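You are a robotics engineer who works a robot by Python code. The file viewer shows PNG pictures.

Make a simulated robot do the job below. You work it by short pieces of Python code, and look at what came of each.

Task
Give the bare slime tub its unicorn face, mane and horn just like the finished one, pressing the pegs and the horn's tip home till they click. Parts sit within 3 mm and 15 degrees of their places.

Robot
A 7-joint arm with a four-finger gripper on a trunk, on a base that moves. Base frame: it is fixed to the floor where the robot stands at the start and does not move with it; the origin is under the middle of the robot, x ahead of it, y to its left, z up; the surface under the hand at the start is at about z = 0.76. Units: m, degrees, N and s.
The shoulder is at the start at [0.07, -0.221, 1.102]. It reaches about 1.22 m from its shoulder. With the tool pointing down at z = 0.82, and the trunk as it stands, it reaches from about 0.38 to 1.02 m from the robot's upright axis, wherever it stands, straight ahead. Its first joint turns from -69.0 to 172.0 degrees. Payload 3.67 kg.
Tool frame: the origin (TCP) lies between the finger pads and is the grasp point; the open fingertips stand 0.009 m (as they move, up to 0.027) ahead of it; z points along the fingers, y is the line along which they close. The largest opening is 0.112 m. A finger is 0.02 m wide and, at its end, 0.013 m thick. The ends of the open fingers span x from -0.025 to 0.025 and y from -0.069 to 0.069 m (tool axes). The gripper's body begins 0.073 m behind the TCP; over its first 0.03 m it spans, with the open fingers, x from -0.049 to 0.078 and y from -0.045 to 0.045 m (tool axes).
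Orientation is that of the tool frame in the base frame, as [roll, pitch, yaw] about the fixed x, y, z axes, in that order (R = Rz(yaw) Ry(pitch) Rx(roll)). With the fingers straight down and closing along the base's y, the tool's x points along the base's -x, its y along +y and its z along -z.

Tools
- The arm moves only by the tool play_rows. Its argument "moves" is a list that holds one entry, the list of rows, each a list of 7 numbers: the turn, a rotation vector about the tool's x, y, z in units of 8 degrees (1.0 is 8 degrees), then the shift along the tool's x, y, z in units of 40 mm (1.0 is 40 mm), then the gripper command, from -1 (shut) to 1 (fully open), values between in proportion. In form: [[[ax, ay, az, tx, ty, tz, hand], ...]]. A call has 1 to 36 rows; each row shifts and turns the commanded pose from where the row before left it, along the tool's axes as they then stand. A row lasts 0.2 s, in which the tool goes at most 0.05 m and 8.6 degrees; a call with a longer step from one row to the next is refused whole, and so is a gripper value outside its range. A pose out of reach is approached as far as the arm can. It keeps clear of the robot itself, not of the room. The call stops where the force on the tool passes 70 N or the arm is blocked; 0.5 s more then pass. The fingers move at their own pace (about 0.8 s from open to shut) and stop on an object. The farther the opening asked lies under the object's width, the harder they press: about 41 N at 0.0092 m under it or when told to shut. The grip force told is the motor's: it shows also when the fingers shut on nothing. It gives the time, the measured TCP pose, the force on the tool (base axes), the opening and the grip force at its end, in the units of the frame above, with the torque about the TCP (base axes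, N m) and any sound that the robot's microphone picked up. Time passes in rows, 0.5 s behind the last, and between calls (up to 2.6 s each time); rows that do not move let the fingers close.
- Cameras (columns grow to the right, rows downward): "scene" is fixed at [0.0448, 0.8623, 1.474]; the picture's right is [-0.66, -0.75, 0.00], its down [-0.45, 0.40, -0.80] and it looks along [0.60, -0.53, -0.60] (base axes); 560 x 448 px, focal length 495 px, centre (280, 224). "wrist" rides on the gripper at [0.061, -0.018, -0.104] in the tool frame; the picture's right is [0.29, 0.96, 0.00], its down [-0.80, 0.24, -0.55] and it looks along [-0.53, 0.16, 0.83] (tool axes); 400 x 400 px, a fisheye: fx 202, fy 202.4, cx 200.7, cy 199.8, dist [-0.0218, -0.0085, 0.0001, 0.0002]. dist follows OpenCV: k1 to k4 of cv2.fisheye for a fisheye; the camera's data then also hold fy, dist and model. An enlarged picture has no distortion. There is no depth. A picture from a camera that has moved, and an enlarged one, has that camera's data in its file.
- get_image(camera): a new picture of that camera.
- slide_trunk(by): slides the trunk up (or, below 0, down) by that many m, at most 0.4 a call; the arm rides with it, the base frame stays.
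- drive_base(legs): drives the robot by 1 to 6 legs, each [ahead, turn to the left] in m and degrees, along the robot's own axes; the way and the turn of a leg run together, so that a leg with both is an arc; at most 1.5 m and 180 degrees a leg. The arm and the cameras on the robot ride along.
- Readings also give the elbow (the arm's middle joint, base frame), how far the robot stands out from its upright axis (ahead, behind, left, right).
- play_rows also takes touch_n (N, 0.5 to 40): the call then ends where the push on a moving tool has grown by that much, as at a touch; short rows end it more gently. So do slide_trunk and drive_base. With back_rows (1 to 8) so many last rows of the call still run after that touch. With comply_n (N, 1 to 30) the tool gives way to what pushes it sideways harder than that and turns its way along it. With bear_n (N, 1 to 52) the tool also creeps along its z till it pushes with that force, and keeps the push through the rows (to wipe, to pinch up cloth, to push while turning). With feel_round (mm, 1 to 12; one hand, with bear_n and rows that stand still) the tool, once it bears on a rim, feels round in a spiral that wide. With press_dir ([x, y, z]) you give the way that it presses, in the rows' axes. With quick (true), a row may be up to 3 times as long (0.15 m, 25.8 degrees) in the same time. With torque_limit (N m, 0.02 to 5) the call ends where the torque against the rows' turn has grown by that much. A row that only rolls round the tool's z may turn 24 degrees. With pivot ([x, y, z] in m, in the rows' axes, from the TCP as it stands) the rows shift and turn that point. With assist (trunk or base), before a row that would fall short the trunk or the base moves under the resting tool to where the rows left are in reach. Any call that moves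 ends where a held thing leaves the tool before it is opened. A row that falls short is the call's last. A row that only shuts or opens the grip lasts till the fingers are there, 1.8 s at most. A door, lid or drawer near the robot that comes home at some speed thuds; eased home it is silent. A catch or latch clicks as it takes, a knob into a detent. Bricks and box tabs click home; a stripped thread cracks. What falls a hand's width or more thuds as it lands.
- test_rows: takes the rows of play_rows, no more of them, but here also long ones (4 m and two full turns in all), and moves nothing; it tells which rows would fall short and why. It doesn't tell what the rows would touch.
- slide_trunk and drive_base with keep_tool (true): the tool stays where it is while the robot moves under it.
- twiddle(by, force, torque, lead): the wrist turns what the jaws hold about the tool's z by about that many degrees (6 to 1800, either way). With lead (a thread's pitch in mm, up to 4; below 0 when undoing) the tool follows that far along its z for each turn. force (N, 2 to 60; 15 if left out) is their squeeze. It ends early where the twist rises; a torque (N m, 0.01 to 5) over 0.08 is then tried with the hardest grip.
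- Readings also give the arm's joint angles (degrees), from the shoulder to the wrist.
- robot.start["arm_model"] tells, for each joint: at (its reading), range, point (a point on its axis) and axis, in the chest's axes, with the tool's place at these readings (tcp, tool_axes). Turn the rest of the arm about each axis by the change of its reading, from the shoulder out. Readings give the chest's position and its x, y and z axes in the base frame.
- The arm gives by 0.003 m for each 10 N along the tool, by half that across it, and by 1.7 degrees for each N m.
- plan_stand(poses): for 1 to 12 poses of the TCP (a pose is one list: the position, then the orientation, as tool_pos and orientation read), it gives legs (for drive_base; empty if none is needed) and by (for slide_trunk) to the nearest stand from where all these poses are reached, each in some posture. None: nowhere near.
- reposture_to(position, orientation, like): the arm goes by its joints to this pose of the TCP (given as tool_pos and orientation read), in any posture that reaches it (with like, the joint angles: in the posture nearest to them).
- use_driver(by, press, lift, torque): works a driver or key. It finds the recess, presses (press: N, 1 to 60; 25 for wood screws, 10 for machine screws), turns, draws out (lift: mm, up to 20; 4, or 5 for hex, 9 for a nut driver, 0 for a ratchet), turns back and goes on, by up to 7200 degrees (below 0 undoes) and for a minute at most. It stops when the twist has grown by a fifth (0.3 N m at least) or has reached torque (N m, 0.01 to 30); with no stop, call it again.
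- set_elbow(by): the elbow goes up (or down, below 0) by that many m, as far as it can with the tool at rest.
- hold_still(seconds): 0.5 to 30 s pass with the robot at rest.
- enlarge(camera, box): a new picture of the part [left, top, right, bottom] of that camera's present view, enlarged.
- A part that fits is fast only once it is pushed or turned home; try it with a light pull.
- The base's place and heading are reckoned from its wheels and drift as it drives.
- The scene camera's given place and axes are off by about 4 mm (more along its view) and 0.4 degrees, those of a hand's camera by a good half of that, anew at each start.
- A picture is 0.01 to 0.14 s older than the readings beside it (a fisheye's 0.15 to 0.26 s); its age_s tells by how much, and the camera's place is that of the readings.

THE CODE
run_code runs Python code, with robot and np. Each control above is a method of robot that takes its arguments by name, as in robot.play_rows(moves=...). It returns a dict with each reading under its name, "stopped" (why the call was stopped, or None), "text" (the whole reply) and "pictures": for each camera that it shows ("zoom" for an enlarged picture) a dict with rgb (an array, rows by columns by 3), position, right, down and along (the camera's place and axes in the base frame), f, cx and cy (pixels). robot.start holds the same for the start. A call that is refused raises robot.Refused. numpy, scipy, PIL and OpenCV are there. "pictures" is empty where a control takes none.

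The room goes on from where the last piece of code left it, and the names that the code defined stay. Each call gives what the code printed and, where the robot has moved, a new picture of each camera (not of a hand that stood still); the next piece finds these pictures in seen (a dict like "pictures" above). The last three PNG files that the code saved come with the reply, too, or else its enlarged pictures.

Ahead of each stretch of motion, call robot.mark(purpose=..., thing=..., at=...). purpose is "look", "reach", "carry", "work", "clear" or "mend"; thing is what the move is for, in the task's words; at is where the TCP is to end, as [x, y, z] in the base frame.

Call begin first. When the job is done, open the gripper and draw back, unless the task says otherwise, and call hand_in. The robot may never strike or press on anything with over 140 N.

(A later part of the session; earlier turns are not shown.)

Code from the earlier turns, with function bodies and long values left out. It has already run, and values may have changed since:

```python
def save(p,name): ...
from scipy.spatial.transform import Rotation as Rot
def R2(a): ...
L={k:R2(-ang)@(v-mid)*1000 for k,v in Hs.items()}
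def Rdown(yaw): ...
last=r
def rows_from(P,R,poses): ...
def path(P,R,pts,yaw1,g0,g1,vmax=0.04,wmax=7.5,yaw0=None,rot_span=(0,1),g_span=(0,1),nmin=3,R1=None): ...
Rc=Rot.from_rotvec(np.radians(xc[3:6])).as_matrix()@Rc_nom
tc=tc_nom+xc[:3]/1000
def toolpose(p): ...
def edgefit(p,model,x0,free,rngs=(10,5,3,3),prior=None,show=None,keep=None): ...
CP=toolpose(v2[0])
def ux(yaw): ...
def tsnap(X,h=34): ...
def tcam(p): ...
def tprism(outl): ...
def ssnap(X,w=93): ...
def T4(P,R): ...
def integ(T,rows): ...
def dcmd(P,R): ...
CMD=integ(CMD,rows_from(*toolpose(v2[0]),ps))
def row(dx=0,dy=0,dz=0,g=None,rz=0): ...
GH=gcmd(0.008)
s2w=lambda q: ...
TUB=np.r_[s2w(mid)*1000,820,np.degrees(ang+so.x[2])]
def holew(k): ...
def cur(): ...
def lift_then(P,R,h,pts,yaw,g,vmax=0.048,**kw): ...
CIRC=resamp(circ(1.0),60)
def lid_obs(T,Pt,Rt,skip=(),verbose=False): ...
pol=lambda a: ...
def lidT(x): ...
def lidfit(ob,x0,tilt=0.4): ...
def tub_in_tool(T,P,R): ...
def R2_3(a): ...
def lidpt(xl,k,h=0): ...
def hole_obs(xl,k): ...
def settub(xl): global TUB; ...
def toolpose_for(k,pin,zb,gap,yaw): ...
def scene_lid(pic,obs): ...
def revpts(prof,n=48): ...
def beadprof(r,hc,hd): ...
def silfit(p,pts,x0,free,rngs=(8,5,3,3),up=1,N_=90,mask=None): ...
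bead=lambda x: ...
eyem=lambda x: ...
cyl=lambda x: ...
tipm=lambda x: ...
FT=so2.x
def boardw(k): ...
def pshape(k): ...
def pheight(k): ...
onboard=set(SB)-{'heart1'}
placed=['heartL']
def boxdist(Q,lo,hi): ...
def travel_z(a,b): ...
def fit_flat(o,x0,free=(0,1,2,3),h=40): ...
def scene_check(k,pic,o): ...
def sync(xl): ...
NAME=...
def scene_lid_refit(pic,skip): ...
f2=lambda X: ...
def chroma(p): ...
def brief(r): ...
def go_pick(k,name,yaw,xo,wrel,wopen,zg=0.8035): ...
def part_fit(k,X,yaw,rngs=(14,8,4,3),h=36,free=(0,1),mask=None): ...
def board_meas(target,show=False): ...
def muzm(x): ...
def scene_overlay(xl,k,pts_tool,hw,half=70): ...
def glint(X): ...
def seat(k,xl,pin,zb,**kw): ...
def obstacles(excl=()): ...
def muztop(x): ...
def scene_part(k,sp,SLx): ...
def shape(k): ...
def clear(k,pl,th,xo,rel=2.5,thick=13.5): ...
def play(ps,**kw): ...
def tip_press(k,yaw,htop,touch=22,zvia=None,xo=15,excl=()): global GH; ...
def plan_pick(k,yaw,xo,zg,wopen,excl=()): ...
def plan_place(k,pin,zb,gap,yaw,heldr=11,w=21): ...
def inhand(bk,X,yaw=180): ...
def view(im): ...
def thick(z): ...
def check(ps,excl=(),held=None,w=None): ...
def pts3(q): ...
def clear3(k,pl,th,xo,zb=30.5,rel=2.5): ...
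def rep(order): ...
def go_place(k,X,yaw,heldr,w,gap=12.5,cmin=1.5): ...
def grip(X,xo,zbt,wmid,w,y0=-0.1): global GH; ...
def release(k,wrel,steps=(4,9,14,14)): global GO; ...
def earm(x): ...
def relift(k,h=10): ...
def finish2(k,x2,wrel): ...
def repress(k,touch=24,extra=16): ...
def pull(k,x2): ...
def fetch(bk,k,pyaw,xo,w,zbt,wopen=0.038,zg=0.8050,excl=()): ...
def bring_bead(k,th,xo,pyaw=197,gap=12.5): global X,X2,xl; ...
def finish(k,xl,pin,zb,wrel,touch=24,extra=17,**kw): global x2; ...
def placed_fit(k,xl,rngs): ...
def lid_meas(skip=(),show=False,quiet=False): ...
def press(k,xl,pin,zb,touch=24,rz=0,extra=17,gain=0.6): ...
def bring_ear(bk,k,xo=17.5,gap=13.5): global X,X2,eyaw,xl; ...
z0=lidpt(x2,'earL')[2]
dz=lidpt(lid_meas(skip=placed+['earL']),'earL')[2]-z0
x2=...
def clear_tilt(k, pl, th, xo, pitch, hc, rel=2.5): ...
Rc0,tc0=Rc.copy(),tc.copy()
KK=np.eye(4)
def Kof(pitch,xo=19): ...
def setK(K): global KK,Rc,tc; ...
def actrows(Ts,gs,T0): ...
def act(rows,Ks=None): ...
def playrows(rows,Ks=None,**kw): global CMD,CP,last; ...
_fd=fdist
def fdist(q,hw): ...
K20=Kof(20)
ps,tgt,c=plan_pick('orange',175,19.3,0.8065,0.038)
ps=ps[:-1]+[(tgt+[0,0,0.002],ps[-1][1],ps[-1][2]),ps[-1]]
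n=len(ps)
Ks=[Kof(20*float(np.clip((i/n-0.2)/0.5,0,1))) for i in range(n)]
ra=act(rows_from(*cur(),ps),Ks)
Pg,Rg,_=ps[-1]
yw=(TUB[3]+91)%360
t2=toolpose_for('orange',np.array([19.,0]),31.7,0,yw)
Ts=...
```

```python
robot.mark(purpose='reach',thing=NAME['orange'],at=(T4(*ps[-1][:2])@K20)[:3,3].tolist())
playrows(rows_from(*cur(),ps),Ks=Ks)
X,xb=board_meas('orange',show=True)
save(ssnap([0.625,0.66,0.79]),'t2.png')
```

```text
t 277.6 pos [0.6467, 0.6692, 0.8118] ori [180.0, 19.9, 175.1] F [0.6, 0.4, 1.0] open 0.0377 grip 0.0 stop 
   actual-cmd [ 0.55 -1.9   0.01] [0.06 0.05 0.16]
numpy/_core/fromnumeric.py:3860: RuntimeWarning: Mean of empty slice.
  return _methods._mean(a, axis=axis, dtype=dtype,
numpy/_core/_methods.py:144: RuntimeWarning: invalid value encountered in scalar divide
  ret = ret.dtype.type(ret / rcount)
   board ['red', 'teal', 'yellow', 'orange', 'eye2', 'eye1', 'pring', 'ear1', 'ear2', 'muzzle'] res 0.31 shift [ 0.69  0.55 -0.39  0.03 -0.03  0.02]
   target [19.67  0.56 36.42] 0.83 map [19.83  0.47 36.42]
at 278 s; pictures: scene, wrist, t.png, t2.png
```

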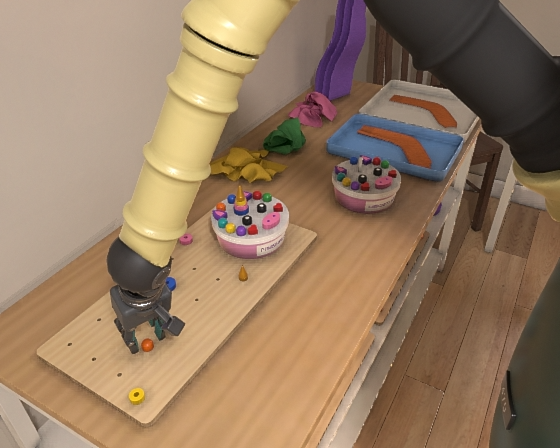

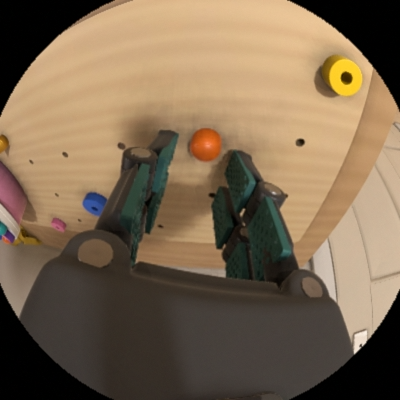

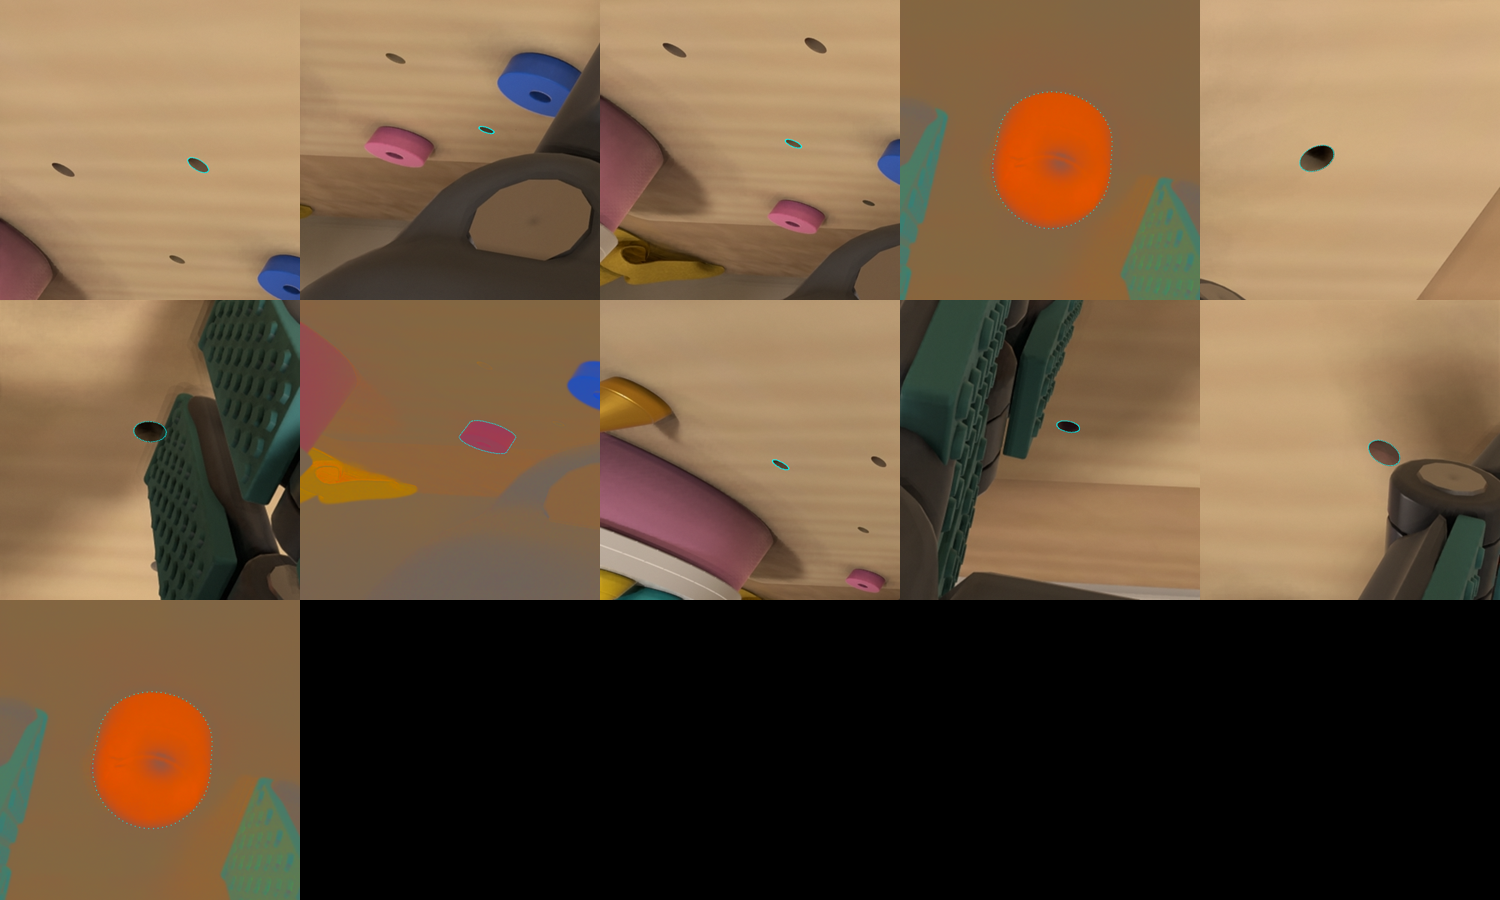

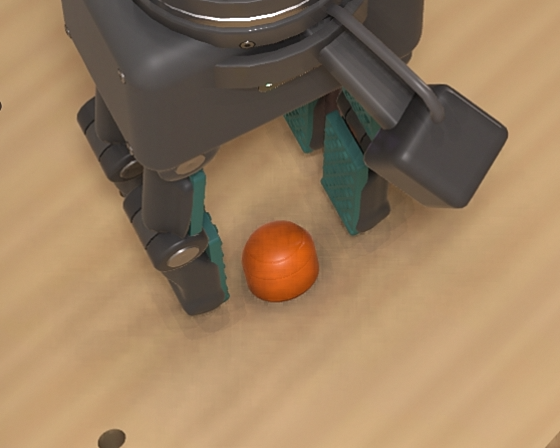

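```python
import warnings;warnings.filterwarnings('ignore')
grip(X,19.0,32.4,0.031,0.021)
X,xb=board_meas('orange');onboard.discard('orange')
def plan_place(k,pin,zb,gap,yaw,heldr=11,w=21):
    P,R=cur();tgt=toolpose_for(k,pin,zb,gap,yaw);zt=travel_z(P,tgt)+0.005
    up=[(P+[0,0,0.004],R,GH),(P+[0,0,0.012],R,GH)];t2=tgt+[0,0,0.007]
    ps=up+path(up[-1][0],R,[[P[0],P[1],zt],[tgt[0],tgt[1],zt],t2],yaw,GH,GH,vmax=0.046,rot_span=(0.15,0.8))
    ps+=[(tgt+[0,0,0.0025],Rdown(yaw),GH),(tgt,Rdown(yaw),GH)]
    tr=robot.test_rows(moves=[act(rows_from(P,R,ps))])['text'];print('rows',len(ps),'zt',zt,tr);assert 'every row is in reach' in tr
    return ps,tgt,check(ps,held=(pin[0],heldr),w=w)
assert 30.5<X[2]<33.5
xl=go_place('orange',X,(TUB[3]+91)%360,10.5,21,gap=15)
X2,im=inhand('orange',X);view(im)
```

```text
correct [0.67 0.66 4.02]
t 278.7 pos [0.6454, 0.668, 0.807] ori [180.0, 19.9, 175.1] F [0.2, -0.6, 0.0] open 0.0212 grip 40.9 stop 
   actual-cmd [-0.19 -0.41 -1.12] [0.1  0.08 0.18]
   board ['red', 'teal', 'yellow', 'eye2', 'bring', 'pring', 'heart2', 'muzzle'] res 0.22 shift [ 0.19  1.66 -1.6  -0.01  0.03 -0.05]
   target [18.42  0.05 31.4 ] 0.68 map [18.76  0.88 31.4 ]
rows 27 zt 0.98 every row is in reach
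   clearance {'t_earL': 9.2, 'post': 11.1, 't_blue': 12.9, 't_earR': 25.1, 't_teal': 27.6}
t 285.0 pos [0.7746, 0.0155, 0.8769] ori [179.9, 20.2, 87.6] F [0.6, 0.1, 0.0] open 0.0212 grip 40.7 stop 
   actual-cmd [-0.54 -1.32  0.97] [-0.16  0.04  0.06]
   lid 8 marks, max res 0.34 [ -0.04 -66.29  46.86  90.73  -0.37   0.34] shift [ 0.28 -0.97  0.46 -0.27 -0.37  0.34]
   hole in tool [19.01 -1.02 46.32]
   in hand [18.33  0.05 31.4 ] 0.66
at 285 s; pictures: scene, wrist, t.png
```

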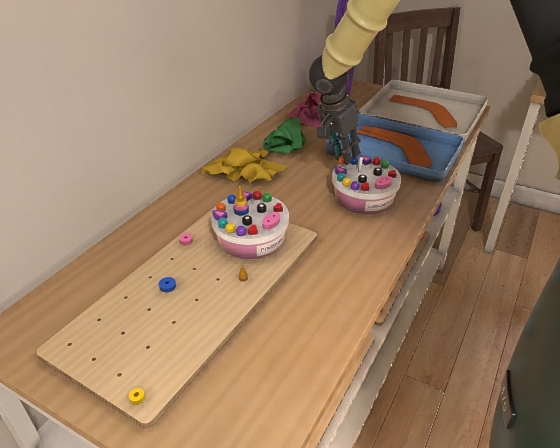

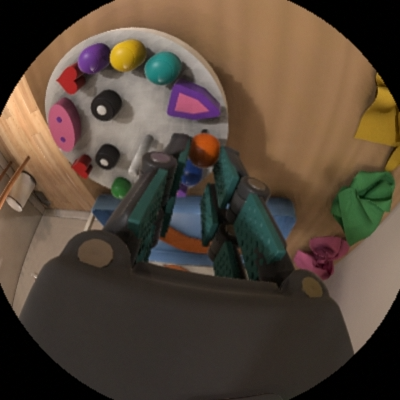

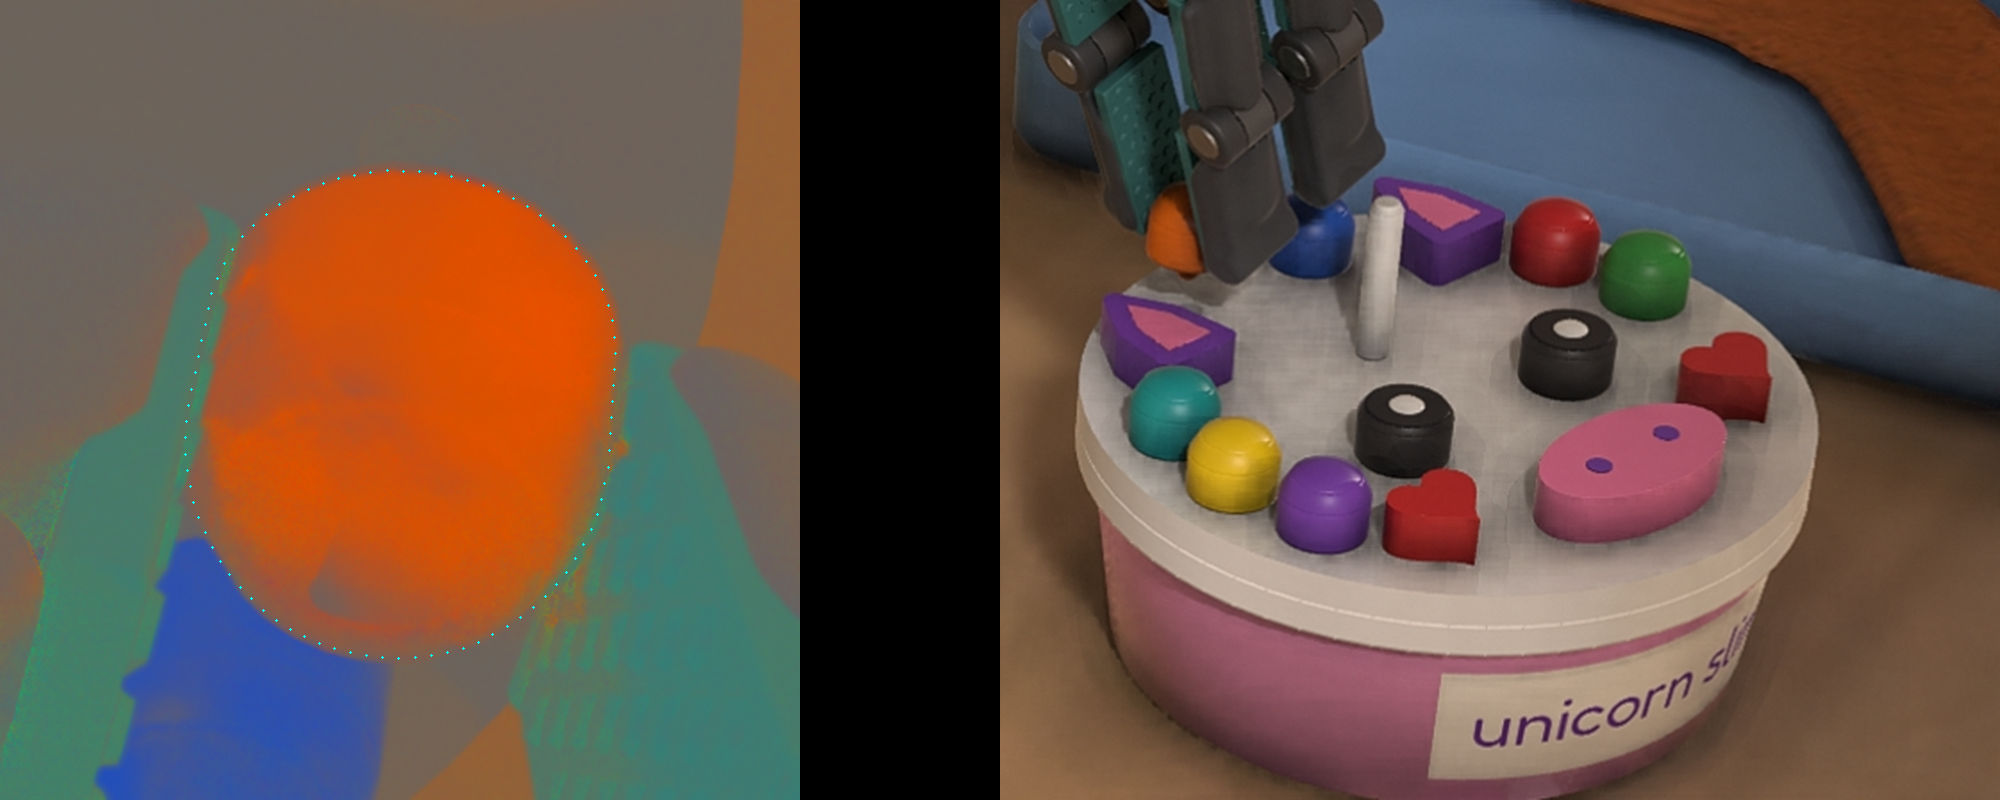

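```python
x2=press('orange',xl,np.array([18.6,-0.15]),31.3,touch=21,extra=15)
X2,im=inhand('orange',X);view(im)
if 'snap' in last['text']: finish2('orange',x2,0.0262)
```

```text
press: shift 0.24 -0.52 to home 15.0
t 287.7 pos [0.7734, 0.0155, 0.8612] ori [-179.7, 20.4, 87.8] F [-0.8, -1.6, 5.9] open 0.0212 grip 40.2 stop stopped in row 11: the force on the tool changed by as much as was asked; t
    heard: snap
   actual-cmd [-1.11 -0.11 14.38] [-0.32  0.17  0.07]
   lid 8 marks, max res 0.37 [ -0.52 -65.12  31.16  90.21  -0.6    0.38] shift [-0.24  0.65 -0.68 -0.53 -0.6   0.38]
   hole in tool [19.12 -0.02 30.35] went 15.97
   in hand [18.23 -0.04 31.4 ] 0.72
t 288.5 pos [0.774, 0.0154, 0.8613] ori [-179.8, 20.3, 87.7] F [1.1, 0.6, -3.6] open 0.0212 grip 40.6 stop 
    mean force: [1.38, 0.14, -2.88]
   actual-cmd [-1.45 -1.23 -0.53] [-0.24  0.22 -0.03]
   lid 7 marks, max res 0.34 [ -0.43 -65.05  30.78  90.26  -0.74   0.35] shift [-0.15  0.72  0.18 -0.47 -0.74  0.35]
   PULL 2.2 mm: mean force [1.38, 0.14, -2.88] lid moved in tool -0.54
   clearance {'t_blue': 2.5, 't_earL': 3.7, 'post': 5.3, 't_earR': 13.1, 't_teal': 21.2}
t 290.3 pos [0.7742, 0.0161, 0.9031] ori [179.8, 19.8, 87.6] F [-0.2, 0.8, 0.0] open 0.0263 grip 0.1 stop 
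   actual-cmd [-1.56 -0.26  0.95] [ 0.22 -0.17 -0.01]
   lid 10 marks, max res 0.28 [ -1.37 -65.08  73.28  90.3   -0.19  -0.1 ] shift [-0.94 -0.03  1.61  0.03 -0.19 -0.1 ]
at 290 s; pictures: scene, wrist, t.png
```

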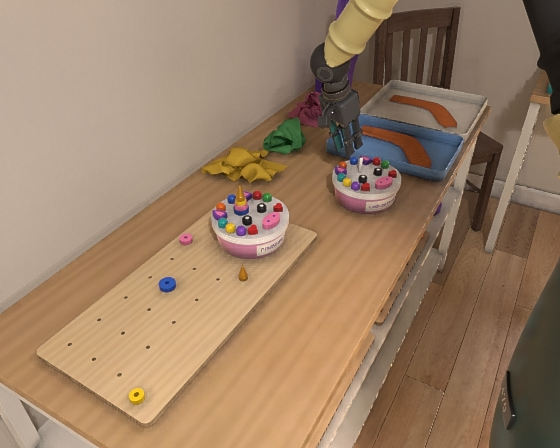

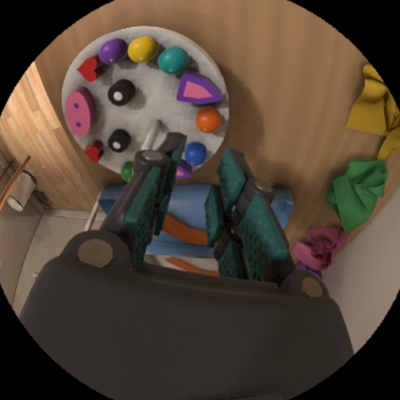

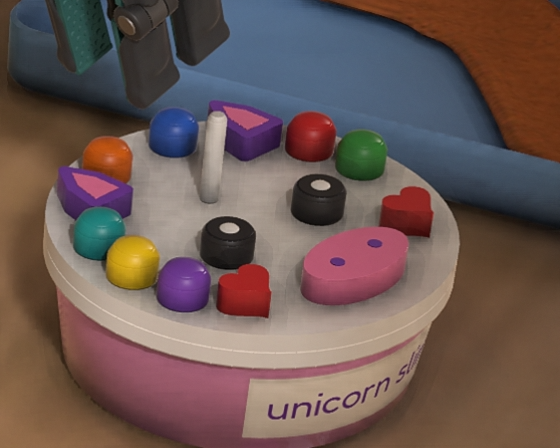

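```python
def clear_ring(r,th,xo,tip_h,rel=2.0):
    hw=r if abs(xo)>=5 else np.sqrt(r*r-25)
    Rm=R2(np.radians(th));best=(99,'')
    for q in placed:
        if q not in L: continue
        Q=pts3(q);Q=np.c_[(Q[:,:2]-L['post'])@Rm+[xo,0],27.3+tip_h-Q[:,2]]
        best=min(best,(round(float(min(_fd(Q,hw).min(),_fd(Q,hw+rel).min())),1),q))
    return best
for r_,th_ in ((17,5),(14.3,15),(12,26)):
    for xo in (0,9,12,15,18,20):
        cs=sorted([(clear_ring(r_,th,xo,th_),th) for th in range(0,360,3)],reverse=True)
        print(r_,th_,xo,cs[0],sorted(th for c,th in cs if c[0]>cs[0][0][0]-0.7)[:14])
```

```text
17 5 0 ((0.0, 'eyeL'), 180) [0, 180]
17 5 9 ((-0.9, 'orange'), 321) [36, 39, 42, 135, 225, 318, 321, 324]
17 5 12 ((0.0, 'eyeR'), 321) [39, 42, 45, 315, 318, 321]
17 5 15 ((-0.1, 'eyeR'), 315) [33, 36, 39, 42, 45, 315, 318, 321, 324, 327]
17 5 18 ((-0.2, 'eyeR'), 45) [42, 45, 315, 318]
17 5 20 ((-0.6, 'earR'), 45) [39, 42, 45, 315, 318, 321]
14.3 15 0 ((4.5, 'orange'), 321) [39, 42, 138, 141, 219, 222, 318, 321]
14.3 15 9 ((4.1, 'orange'), 321) [36, 39, 42, 318, 321, 324]
14.3 15 12 ((4.5, 'eyeR'), 321) [36, 39, 321, 324]
14.3 15 15 ((3.9, 'eyeR'), 324) [36, 39, 321, 324]
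14.3 15 18 ((3.6, 'eyeR'), 324) [36, 39, 321, 324]
14.3 15 20 ((3.6, 'eyeR'), 324) [36, 39, 321, 324]
12 26 0 ((14.6, 'earR'), 225) [42, 45, 48, 51, 129, 132, 135, 138, 222, 225, 228, 231, 309, 312]
12 26 9 ((13.7, 'eyeR'), 51) [0, 3, 6, 9, 12, 15, 18, 21, 24, 27, 39, 42, 45, 48]
12 26 12 ((13.9, 'orange'), 324) [0, 3, 6, 9, 12, 15, 18, 21, 24, 27, 30, 33, 36, 39]
12 26 15 ((13.8, 'eyeR'), 36) [0, 3, 6, 9, 12, 15, 18, 21, 24, 27, 30, 33, 36, 39]
12 26 18 ((13.7, 'eyeR'), 48) [0, 3, 6, 9, 12, 15, 18, 21, 24, 27, 30, 33, 36, 39]
12 26 20 ((13.7, 'eyeR'), 48) [0, 3, 6, 9, 12, 15, 18, 21, 24, 27, 30, 33, 36, 39]
at 290 s; pictures: none, as the robot has not moved
```

```python
NAME.update(bring='blue horn ring',pring='pink horn ring',yring='yellow horn ring',tip="horn's tip",post='horn')
ps,tgt,c=plan_pick('bring',197,0,0.8065,0.050);assert c>2
ps=ps[:-1]+[(tgt+[0,0,0.002],ps[-1][1],ps[-1][2]),ps[-1]]
n=len(ps);Ks=[Kof(20*(1-float(np.clip((i/n-0.15)/0.55,0,1)))) for i in range(n)]
ra=act(rows_from(*cur(),ps),Ks);print(np.abs(np.linalg.norm(np.array(ra)[:,3:6],axis=1)).max()*0.04,np.linalg.norm(np.array(ra)[:,:3],axis=1).max()*8)
tr=robot.test_rows(moves=[ra])['text'];print(tr);assert 'every row is in reach' in tr
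robot.mark(purpose='reach',thing=NAME['bring'],at=tgt.tolist())
playrows(rows_from(*cur(),ps),Ks=Ks)
X,xb=board_meas('bring')
assert abs(X[0])<5 and abs(X[1])<5 and 28<X[2]<41
grip(X,0,33.0,0.043,0.0325)
X,xb=board_meas('bring')
def ring_fit(k,X):
    p=tcam(tsnap(X-[0,0,8],40))
    m=lambda x:[np.c_[CIRC*x[3]+x[:2],np.full(60,x[2])]/1000]
    x,e,fr,im=edgefit(p,m,[X[0],X[1],X[2]-11,4.3],[0,1,3],rngs=(14,8,4,3));print('   ring hole',x.round(2),round(fr,2));return x,im
rh,im=ring_fit('bring',X);im.save('t.png')
```

```text
rows 25 zt 0.975 every row is in reach
   clearance {'post': 16.0, 't_orange': 26.5, 't_earL': 32.5, 't_blue': 38.1, 't_teal': 39.5}
0.03398606624455625 7.43924985474656
every row is in reach
t 295.8 pos [0.7473, 0.5612, 0.8093] ori [-179.9, 0.1, -163.0] F [-0.5, 0.1, -0.1] open 0.0495 grip 0.0 stop 
   actual-cmd [-0.33 -1.05  1.15] [-0.18 -0.07 -0.02]
   board ['red', 'green', 'yellow', 'orange', 'eye1', 'bring', 'pring', 'heart1', 'heart2', 'ear1', 'muzzle'] res 0.2 shift [-0.89  0.95  2.01 -0.14 -0.16 -0.09]
   target [-1.06  0.71 38.8 ] 0.81 map [-1.12  0.79 38.8 ]
   correct [-1.06  0.81  5.8 ]
t 297.0 pos [0.7467, 0.5615, 0.8025] ori [-179.8, 0.1, -163.0] F [-0.7, 0.3, 1.3] open 0.0301 grip 40.7 stop 
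   actual-cmd [ 0.37 -1.03  1.28] [-0.26 -0.05  0.12]
   board ['red', 'green', 'teal', 'yellow', 'orange', 'eye1', 'pring', 'heart1', 'heart2', 'ear1', 'muzzle'] res 0.23 shift [-0.55  1.81  0.58 -0.11 -0.16 -0.06]
   target [ 0.05 -0.09 31.6 ] 0.71 map [ 0.28  0.79 31.6 ]
   ring hole [ 0.26 -0.27 20.6   4.28] 0.95
at 297 s; pictures: scene, wrist, t.png
```

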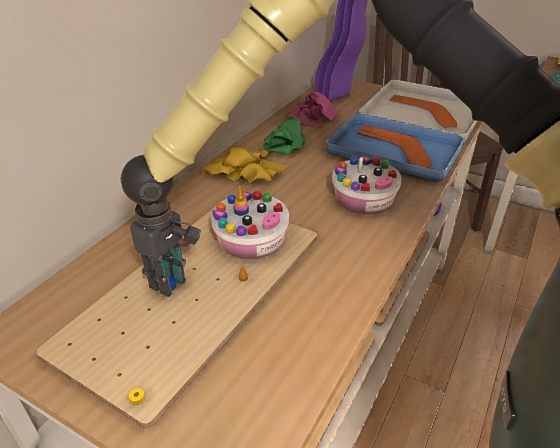

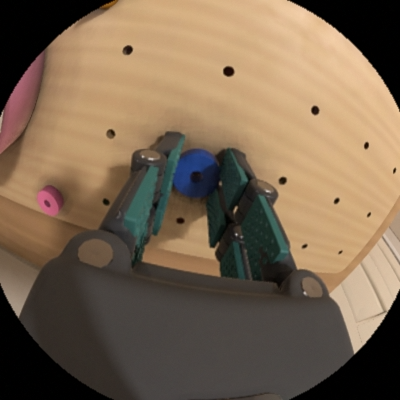

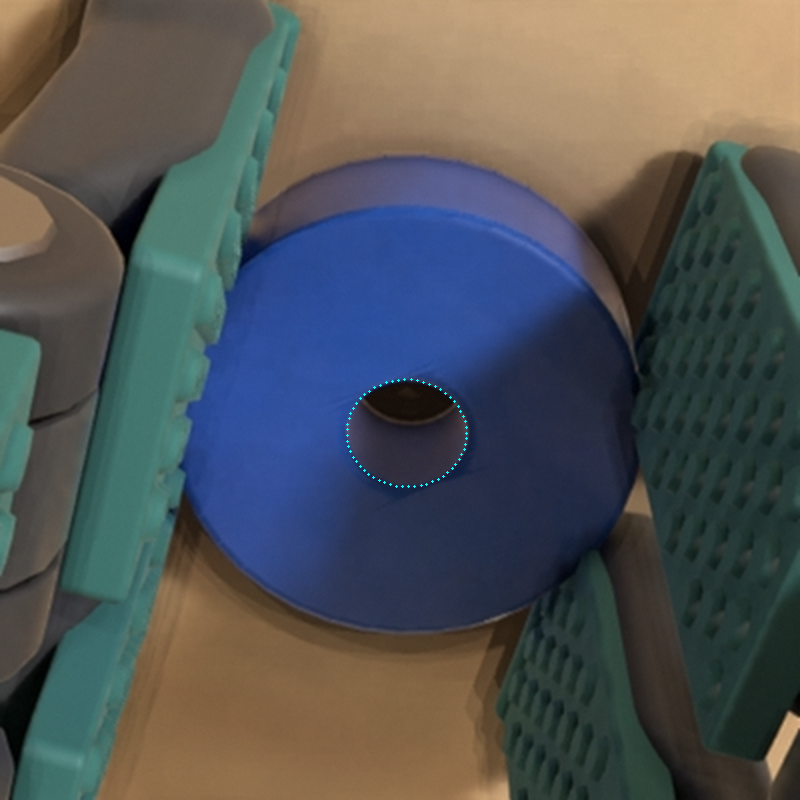

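```python
onboard.discard('bring')
def go_post(k,X,w,heldr,gap=45.5,th=180):
    ps,tgt,c=plan_place('post',X[:2],X[2],gap,(TUB[3]+th)%360,heldr=heldr,w=w);assert c>2
    assert abs(last['opening']*1000-w)<3.6 and last['grip_force']>30
    robot.mark(purpose='carry',thing=NAME[k],at=tgt.tolist())
    play(ps);assert 'heard' not in last['text']
    xl=lid_meas(skip=placed);print('   post top in tool',lidpt(xl,'post',40).round(2));return xl
xl=go_post('bring',np.r_[0.15,-0.2,X[2]],32.5,17)
rh,im=ring_fit('bring',X);view(im)
```

```text
rows 24 zt 0.98 every row is in reach
   clearance {'post': 6.1, 't_orange': 32.7, 't_blue': 32.7, 't_eyeL': 37.5, 't_eyeR': 37.5}
t 302.6 pos [0.7328, 0.0049, 0.9039] ori [-179.8, -0.2, 177.4] F [0.4, -0.8, -0.1] open 0.0301 grip 41.0 stop 
   actual-cmd [-0.51 -2.44  1.21] [-0.24  0.21  0.21]
   lid 9 marks, max res 0.14 [ 23.48   1.33  80.88 180.19  -0.25  -0.13] shift [-0.67  1.53  3.77  0.19 -0.25 -0.13]
   post top in tool [-0.43  1.08 40.82]
   ring hole [ 0.37 -0.25 20.6   4.28] 0.98
at 303 s; pictures: scene, wrist, t.png
```

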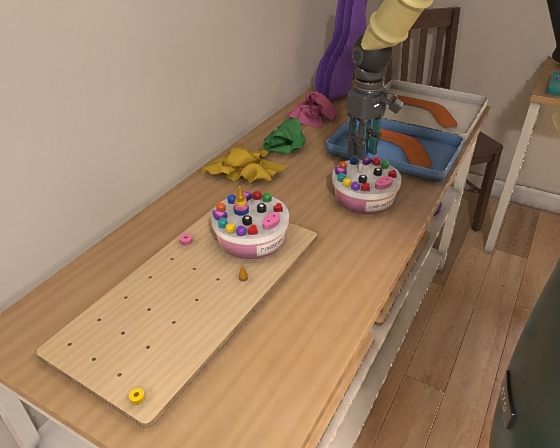

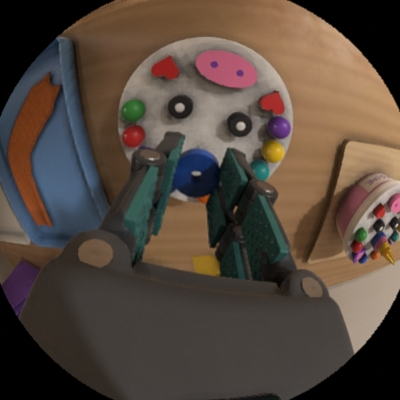

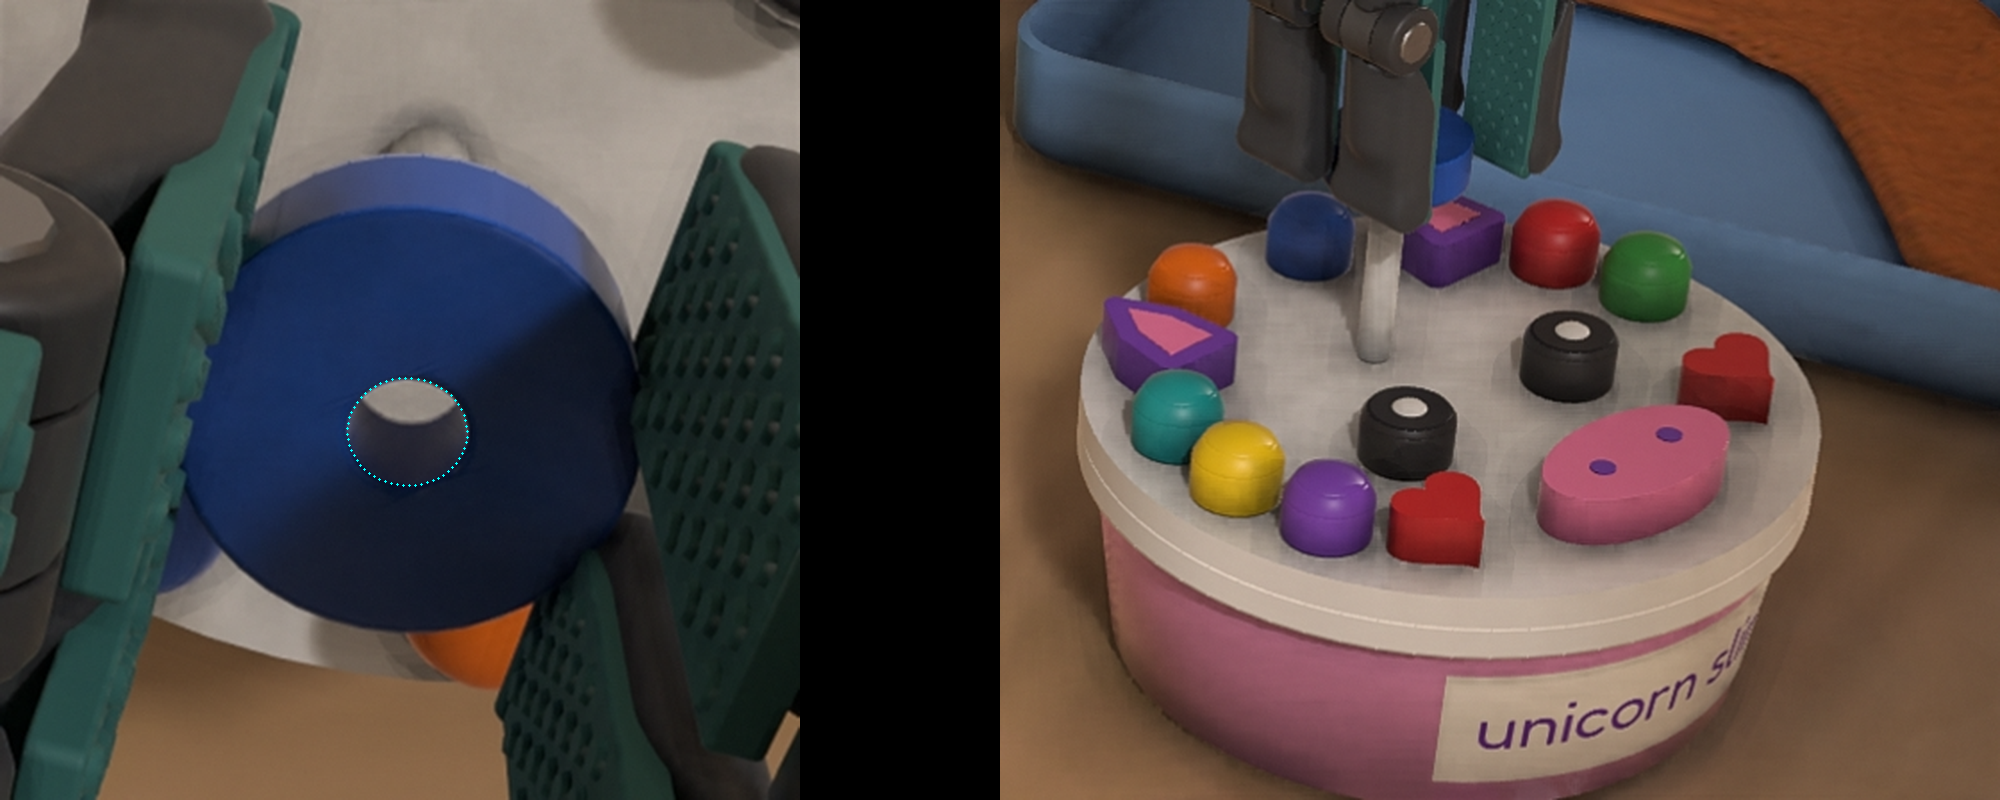

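```python
im=robot.get_image(camera='wrist')['pictures']['wrist']['rgb']
from PIL import Image
Image.fromarray(im).resize((800,800)).save('w.png')
```

```text
at 303 s; pictures: w.png
```

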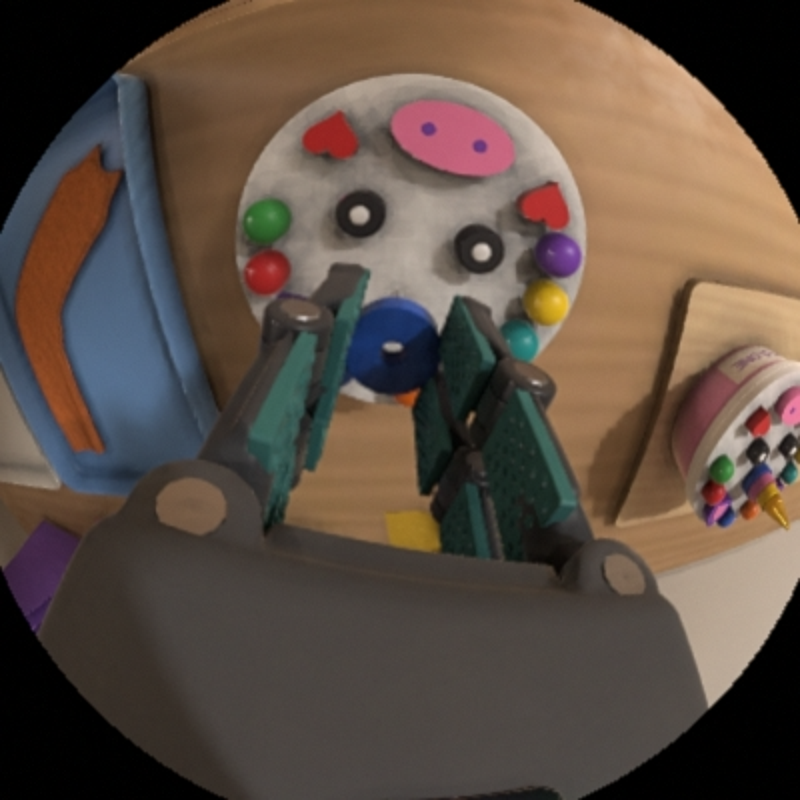

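```python
xl=lid_meas(skip=placed);h=lidpt(xl,'post',40);print(h)
sync(xl)
pin=np.array([0.25,-0.2]);zb=31.6
dx,dy=(h[:2]-pin)*0.6
P,R=cur();robot.mark(purpose='carry',thing=NAME['bring'],at=[float(P[0]),float(P[1]),float(P[2]-0.038)])
playrows([row(dx,dy,3.5,GH),row(dz=2.5,g=GH)])
xl=lid_meas(skip=placed);h=lidpt(xl,'post',40);print(h)
```

```text
lid 9 marks, max res 0.17 [ 23.48   1.34  80.87 180.18  -0.25  -0.13] shift [-0.67  1.54  3.77  0.18 -0.25 -0.13]
[-0.4314  1.0859 40.8221]
t 303.3 pos [0.7343, 0.006, 0.897] ori [-179.8, -0.2, 177.4] F [0.4, 0.2, -0.4] open 0.0301 grip 41.0 stop 
   actual-cmd [ 2.27 -1.08 -2.45] [-0.1   0.33  0.07]
   lid 9 marks, max res 0.18 [  24.87    0.08   74.89 -179.79   -0.32   -0.12] shift [ 0.98 -0.49  0.01  0.04 -0.32 -0.12]
[ 0.9524 -0.2337 34.8381]
at 303 s; pictures: scene, wrist, 3070_zoom.png, 3071_zoom.png, 3072_zoom.png
```

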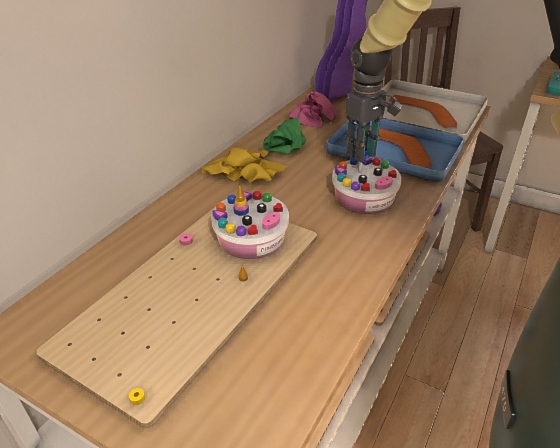

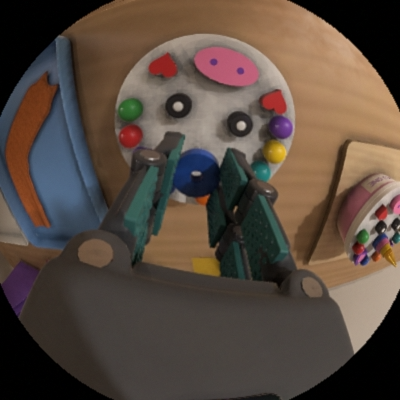

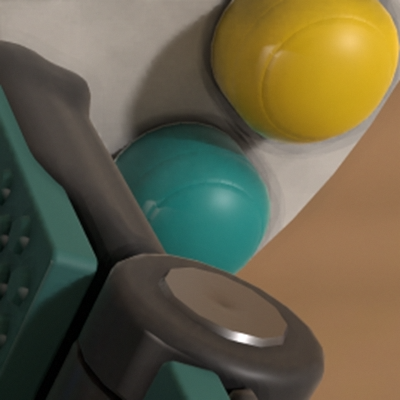

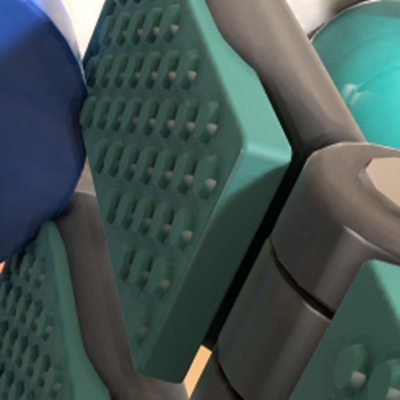

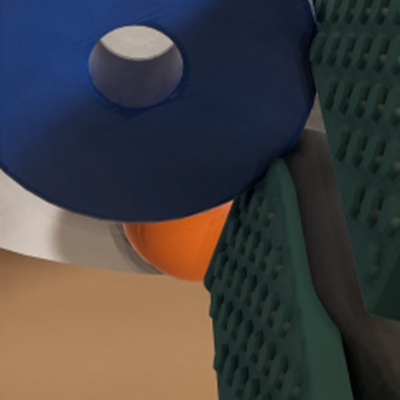

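```python
sync(xl)
rows=[row(0.45,0,1.5,GH)]+[row(dz=2.5,g=GH)]*3+[row(dz=4.6,g=GH)]*5
playrows(rows,touch_n=8)
xl=lid_meas(skip=placed);h=lidpt(xl,'post',40);print(h)
save(ssnap([0.70,0,0.84]),'t.png')
```

```text
t 305.5 pos [0.7325, 0.0071, 0.8659] ori [-179.9, -0.2, 177.6] F [0.1, -0.5, 0.3] open 0.0301 grip 40.5 stop 
   actual-cmd [ 0.05 -1.78 -3.24] [-0.21  0.19  0.19]
   lid 7 marks, max res 0.18 [  24.09   -0.36   42.52 -179.89   -0.32   -0.15] shift [-0.34 -0.44 -0.36 -0.1  -0.32 -0.15]
[ 0.1897 -0.623   2.4597]
at 306 s; pictures: scene, wrist, t.png
```

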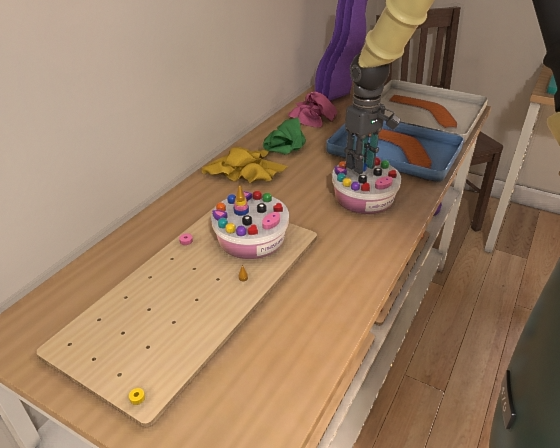

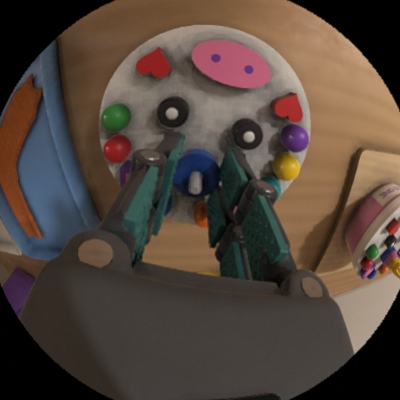

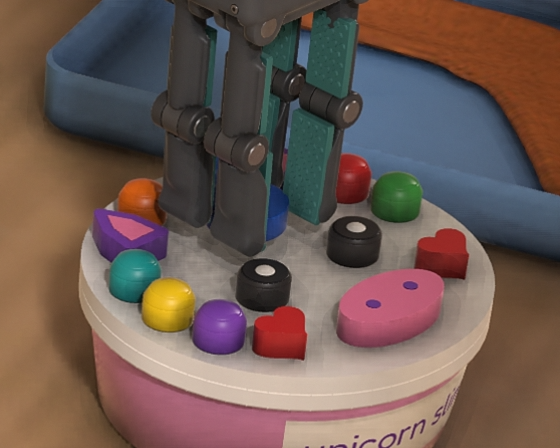

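```python
sync(xl)
ok=release('bring',0.038);print(ok)
save(ssnap([0.70,0,0.84]),'t.png')
```

```text
clearance {'t_eyeL': 2.9, 't_eyeR': 2.9, 't_earL': 2.9, 't_earR': 3.1, 't_blue': 5.4}
t 307.3 pos [0.7338, 0.0081, 0.907] ori [180.0, 0.0, 177.5] F [-0.2, 0.4, 0.3] open 0.0377 grip 0.1 stop 
   actual-cmd [ 1.01 -0.69 -2.27] [ 0.12 -0.01  0.18]
   lid 10 marks, max res 0.14 [  24.15   -1.61   82.79 -179.92   -0.14   -0.02] shift [ 0.06 -1.26 -0.73 -0.03 -0.14 -0.02]
True
at 307 s; pictures: scene, wrist, t.png
```

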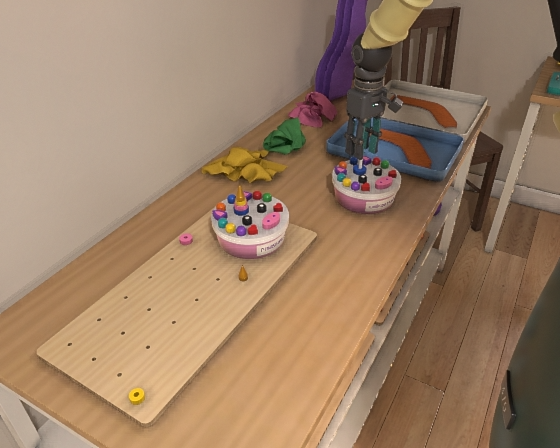

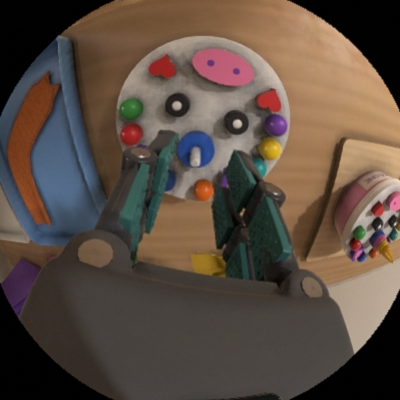

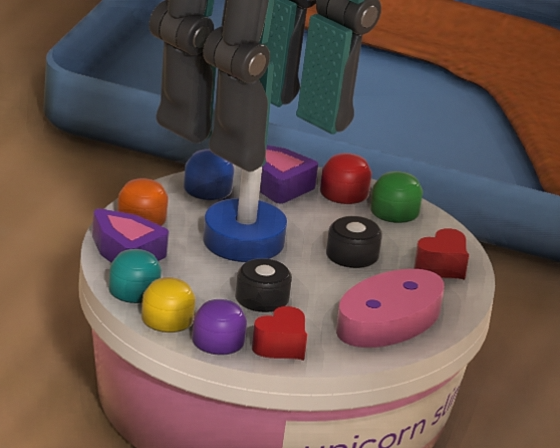

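```python
print({k:boardw(k) for k in onboard}, FT)
for yaw in (197,185,210):
    ps,tgt,c=plan_pick('pring',yaw,0,0.805,0.044);print(yaw,tgt,c)
```

```text
{'pring': array([0.8458, 0.4549]), 'tip': array([0.6653, 0.4329]), 'yring': array([0.5565, 0.7335])} [748.8435 329.7781  15.5773   1.0003]
rows 17 zt 0.975 every row is in reach
   clearance {'fin': 15.2, 'post': 23.7, 'finhorn': 25.4, 't_blue': 41.0, 't_orange': 41.0}
197 [0.8458 0.4549 0.805 ] 15.244259718243113
rows 17 zt 0.975 every row is in reach
   clearance {'fin': 10.8, 'post': 23.7, 'finhorn': 39.4, 't_blue': 41.0, 't_orange': 41.0}
185 [0.8458 0.4549 0.805 ] 10.793990045359848
rows 17 zt 0.975 every row is in reach
   clearance {'finhorn': 10.4, 'fin': 22.7, 'post': 23.7, 't_blue': 41.0, 't_orange': 41.0}
210 [0.8458 0.4549 0.805 ] 10.37712026217404
at 307 s; pictures: scene, wrist
```

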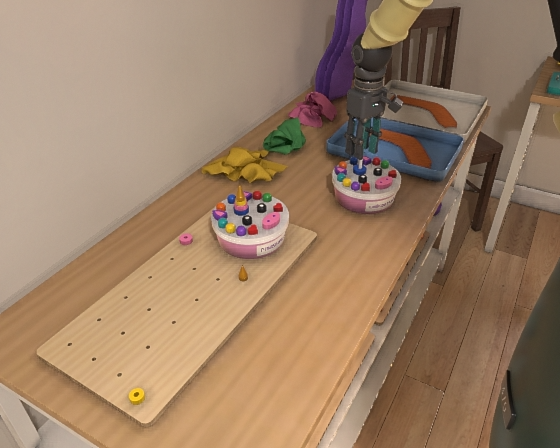

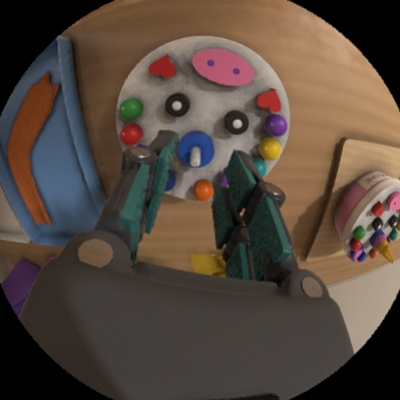

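```python
X,Xm=fetch('pring','pring',197,0,26.8,33,wopen=0.044,zg=0.805)
print(X,Xm)
x,im=ring_fit('pring',X);view(im)
```

```text
rows 17 zt 0.975 every row is in reach
   clearance {'fin': 15.2, 'post': 23.7, 'finhorn': 25.4, 't_blue': 41.0, 't_orange': 41.0}
t 311.1 pos [0.8463, 0.4558, 0.803] ori [-179.8, 0.0, -162.9] F [-0.2, 0.3, 0.1] open 0.0438 grip 0.1 stop 
   actual-cmd [-0.36 -1.88 -2.14] [-0.22  0.    0.16]
   board ['teal', 'yellow', 'pring', 'heart1', 'ear2'] res 0.26 shift [-0.99  0.86 -2.43 -0.01  0.02 -0.04]
   target [-1.49  0.24 32.82] 0.92 map [-1.25  0.44 32.82]
   correct [-1.49  0.34 -0.18]
t 312.0 pos [0.8484, 0.4545, 0.8039] ori [-179.9, 0.0, -162.9] F [-0.1, 0.6, 0.3] open 0.0251 grip 41.1 stop 
   actual-cmd [-1.23 -0.94 -2.47] [-0.14  0.11  0.22]
   board ['teal', 'yellow', 'heart1', 'ear2'] res 0.05 shift [-0.95  1.87 -3.2   0.05 -0.15 -0.08]
   target [-0.15  0.   32.52] 0.68 map [ 0.43  0.95 32.52]
[-0.1537  0.0045 32.5224] [ 0.427   0.9542 32.5224]
   ring hole [-0.2  -0.2  21.52  4.34] 0.77
at 312 s; pictures: scene, wrist, t.png
```

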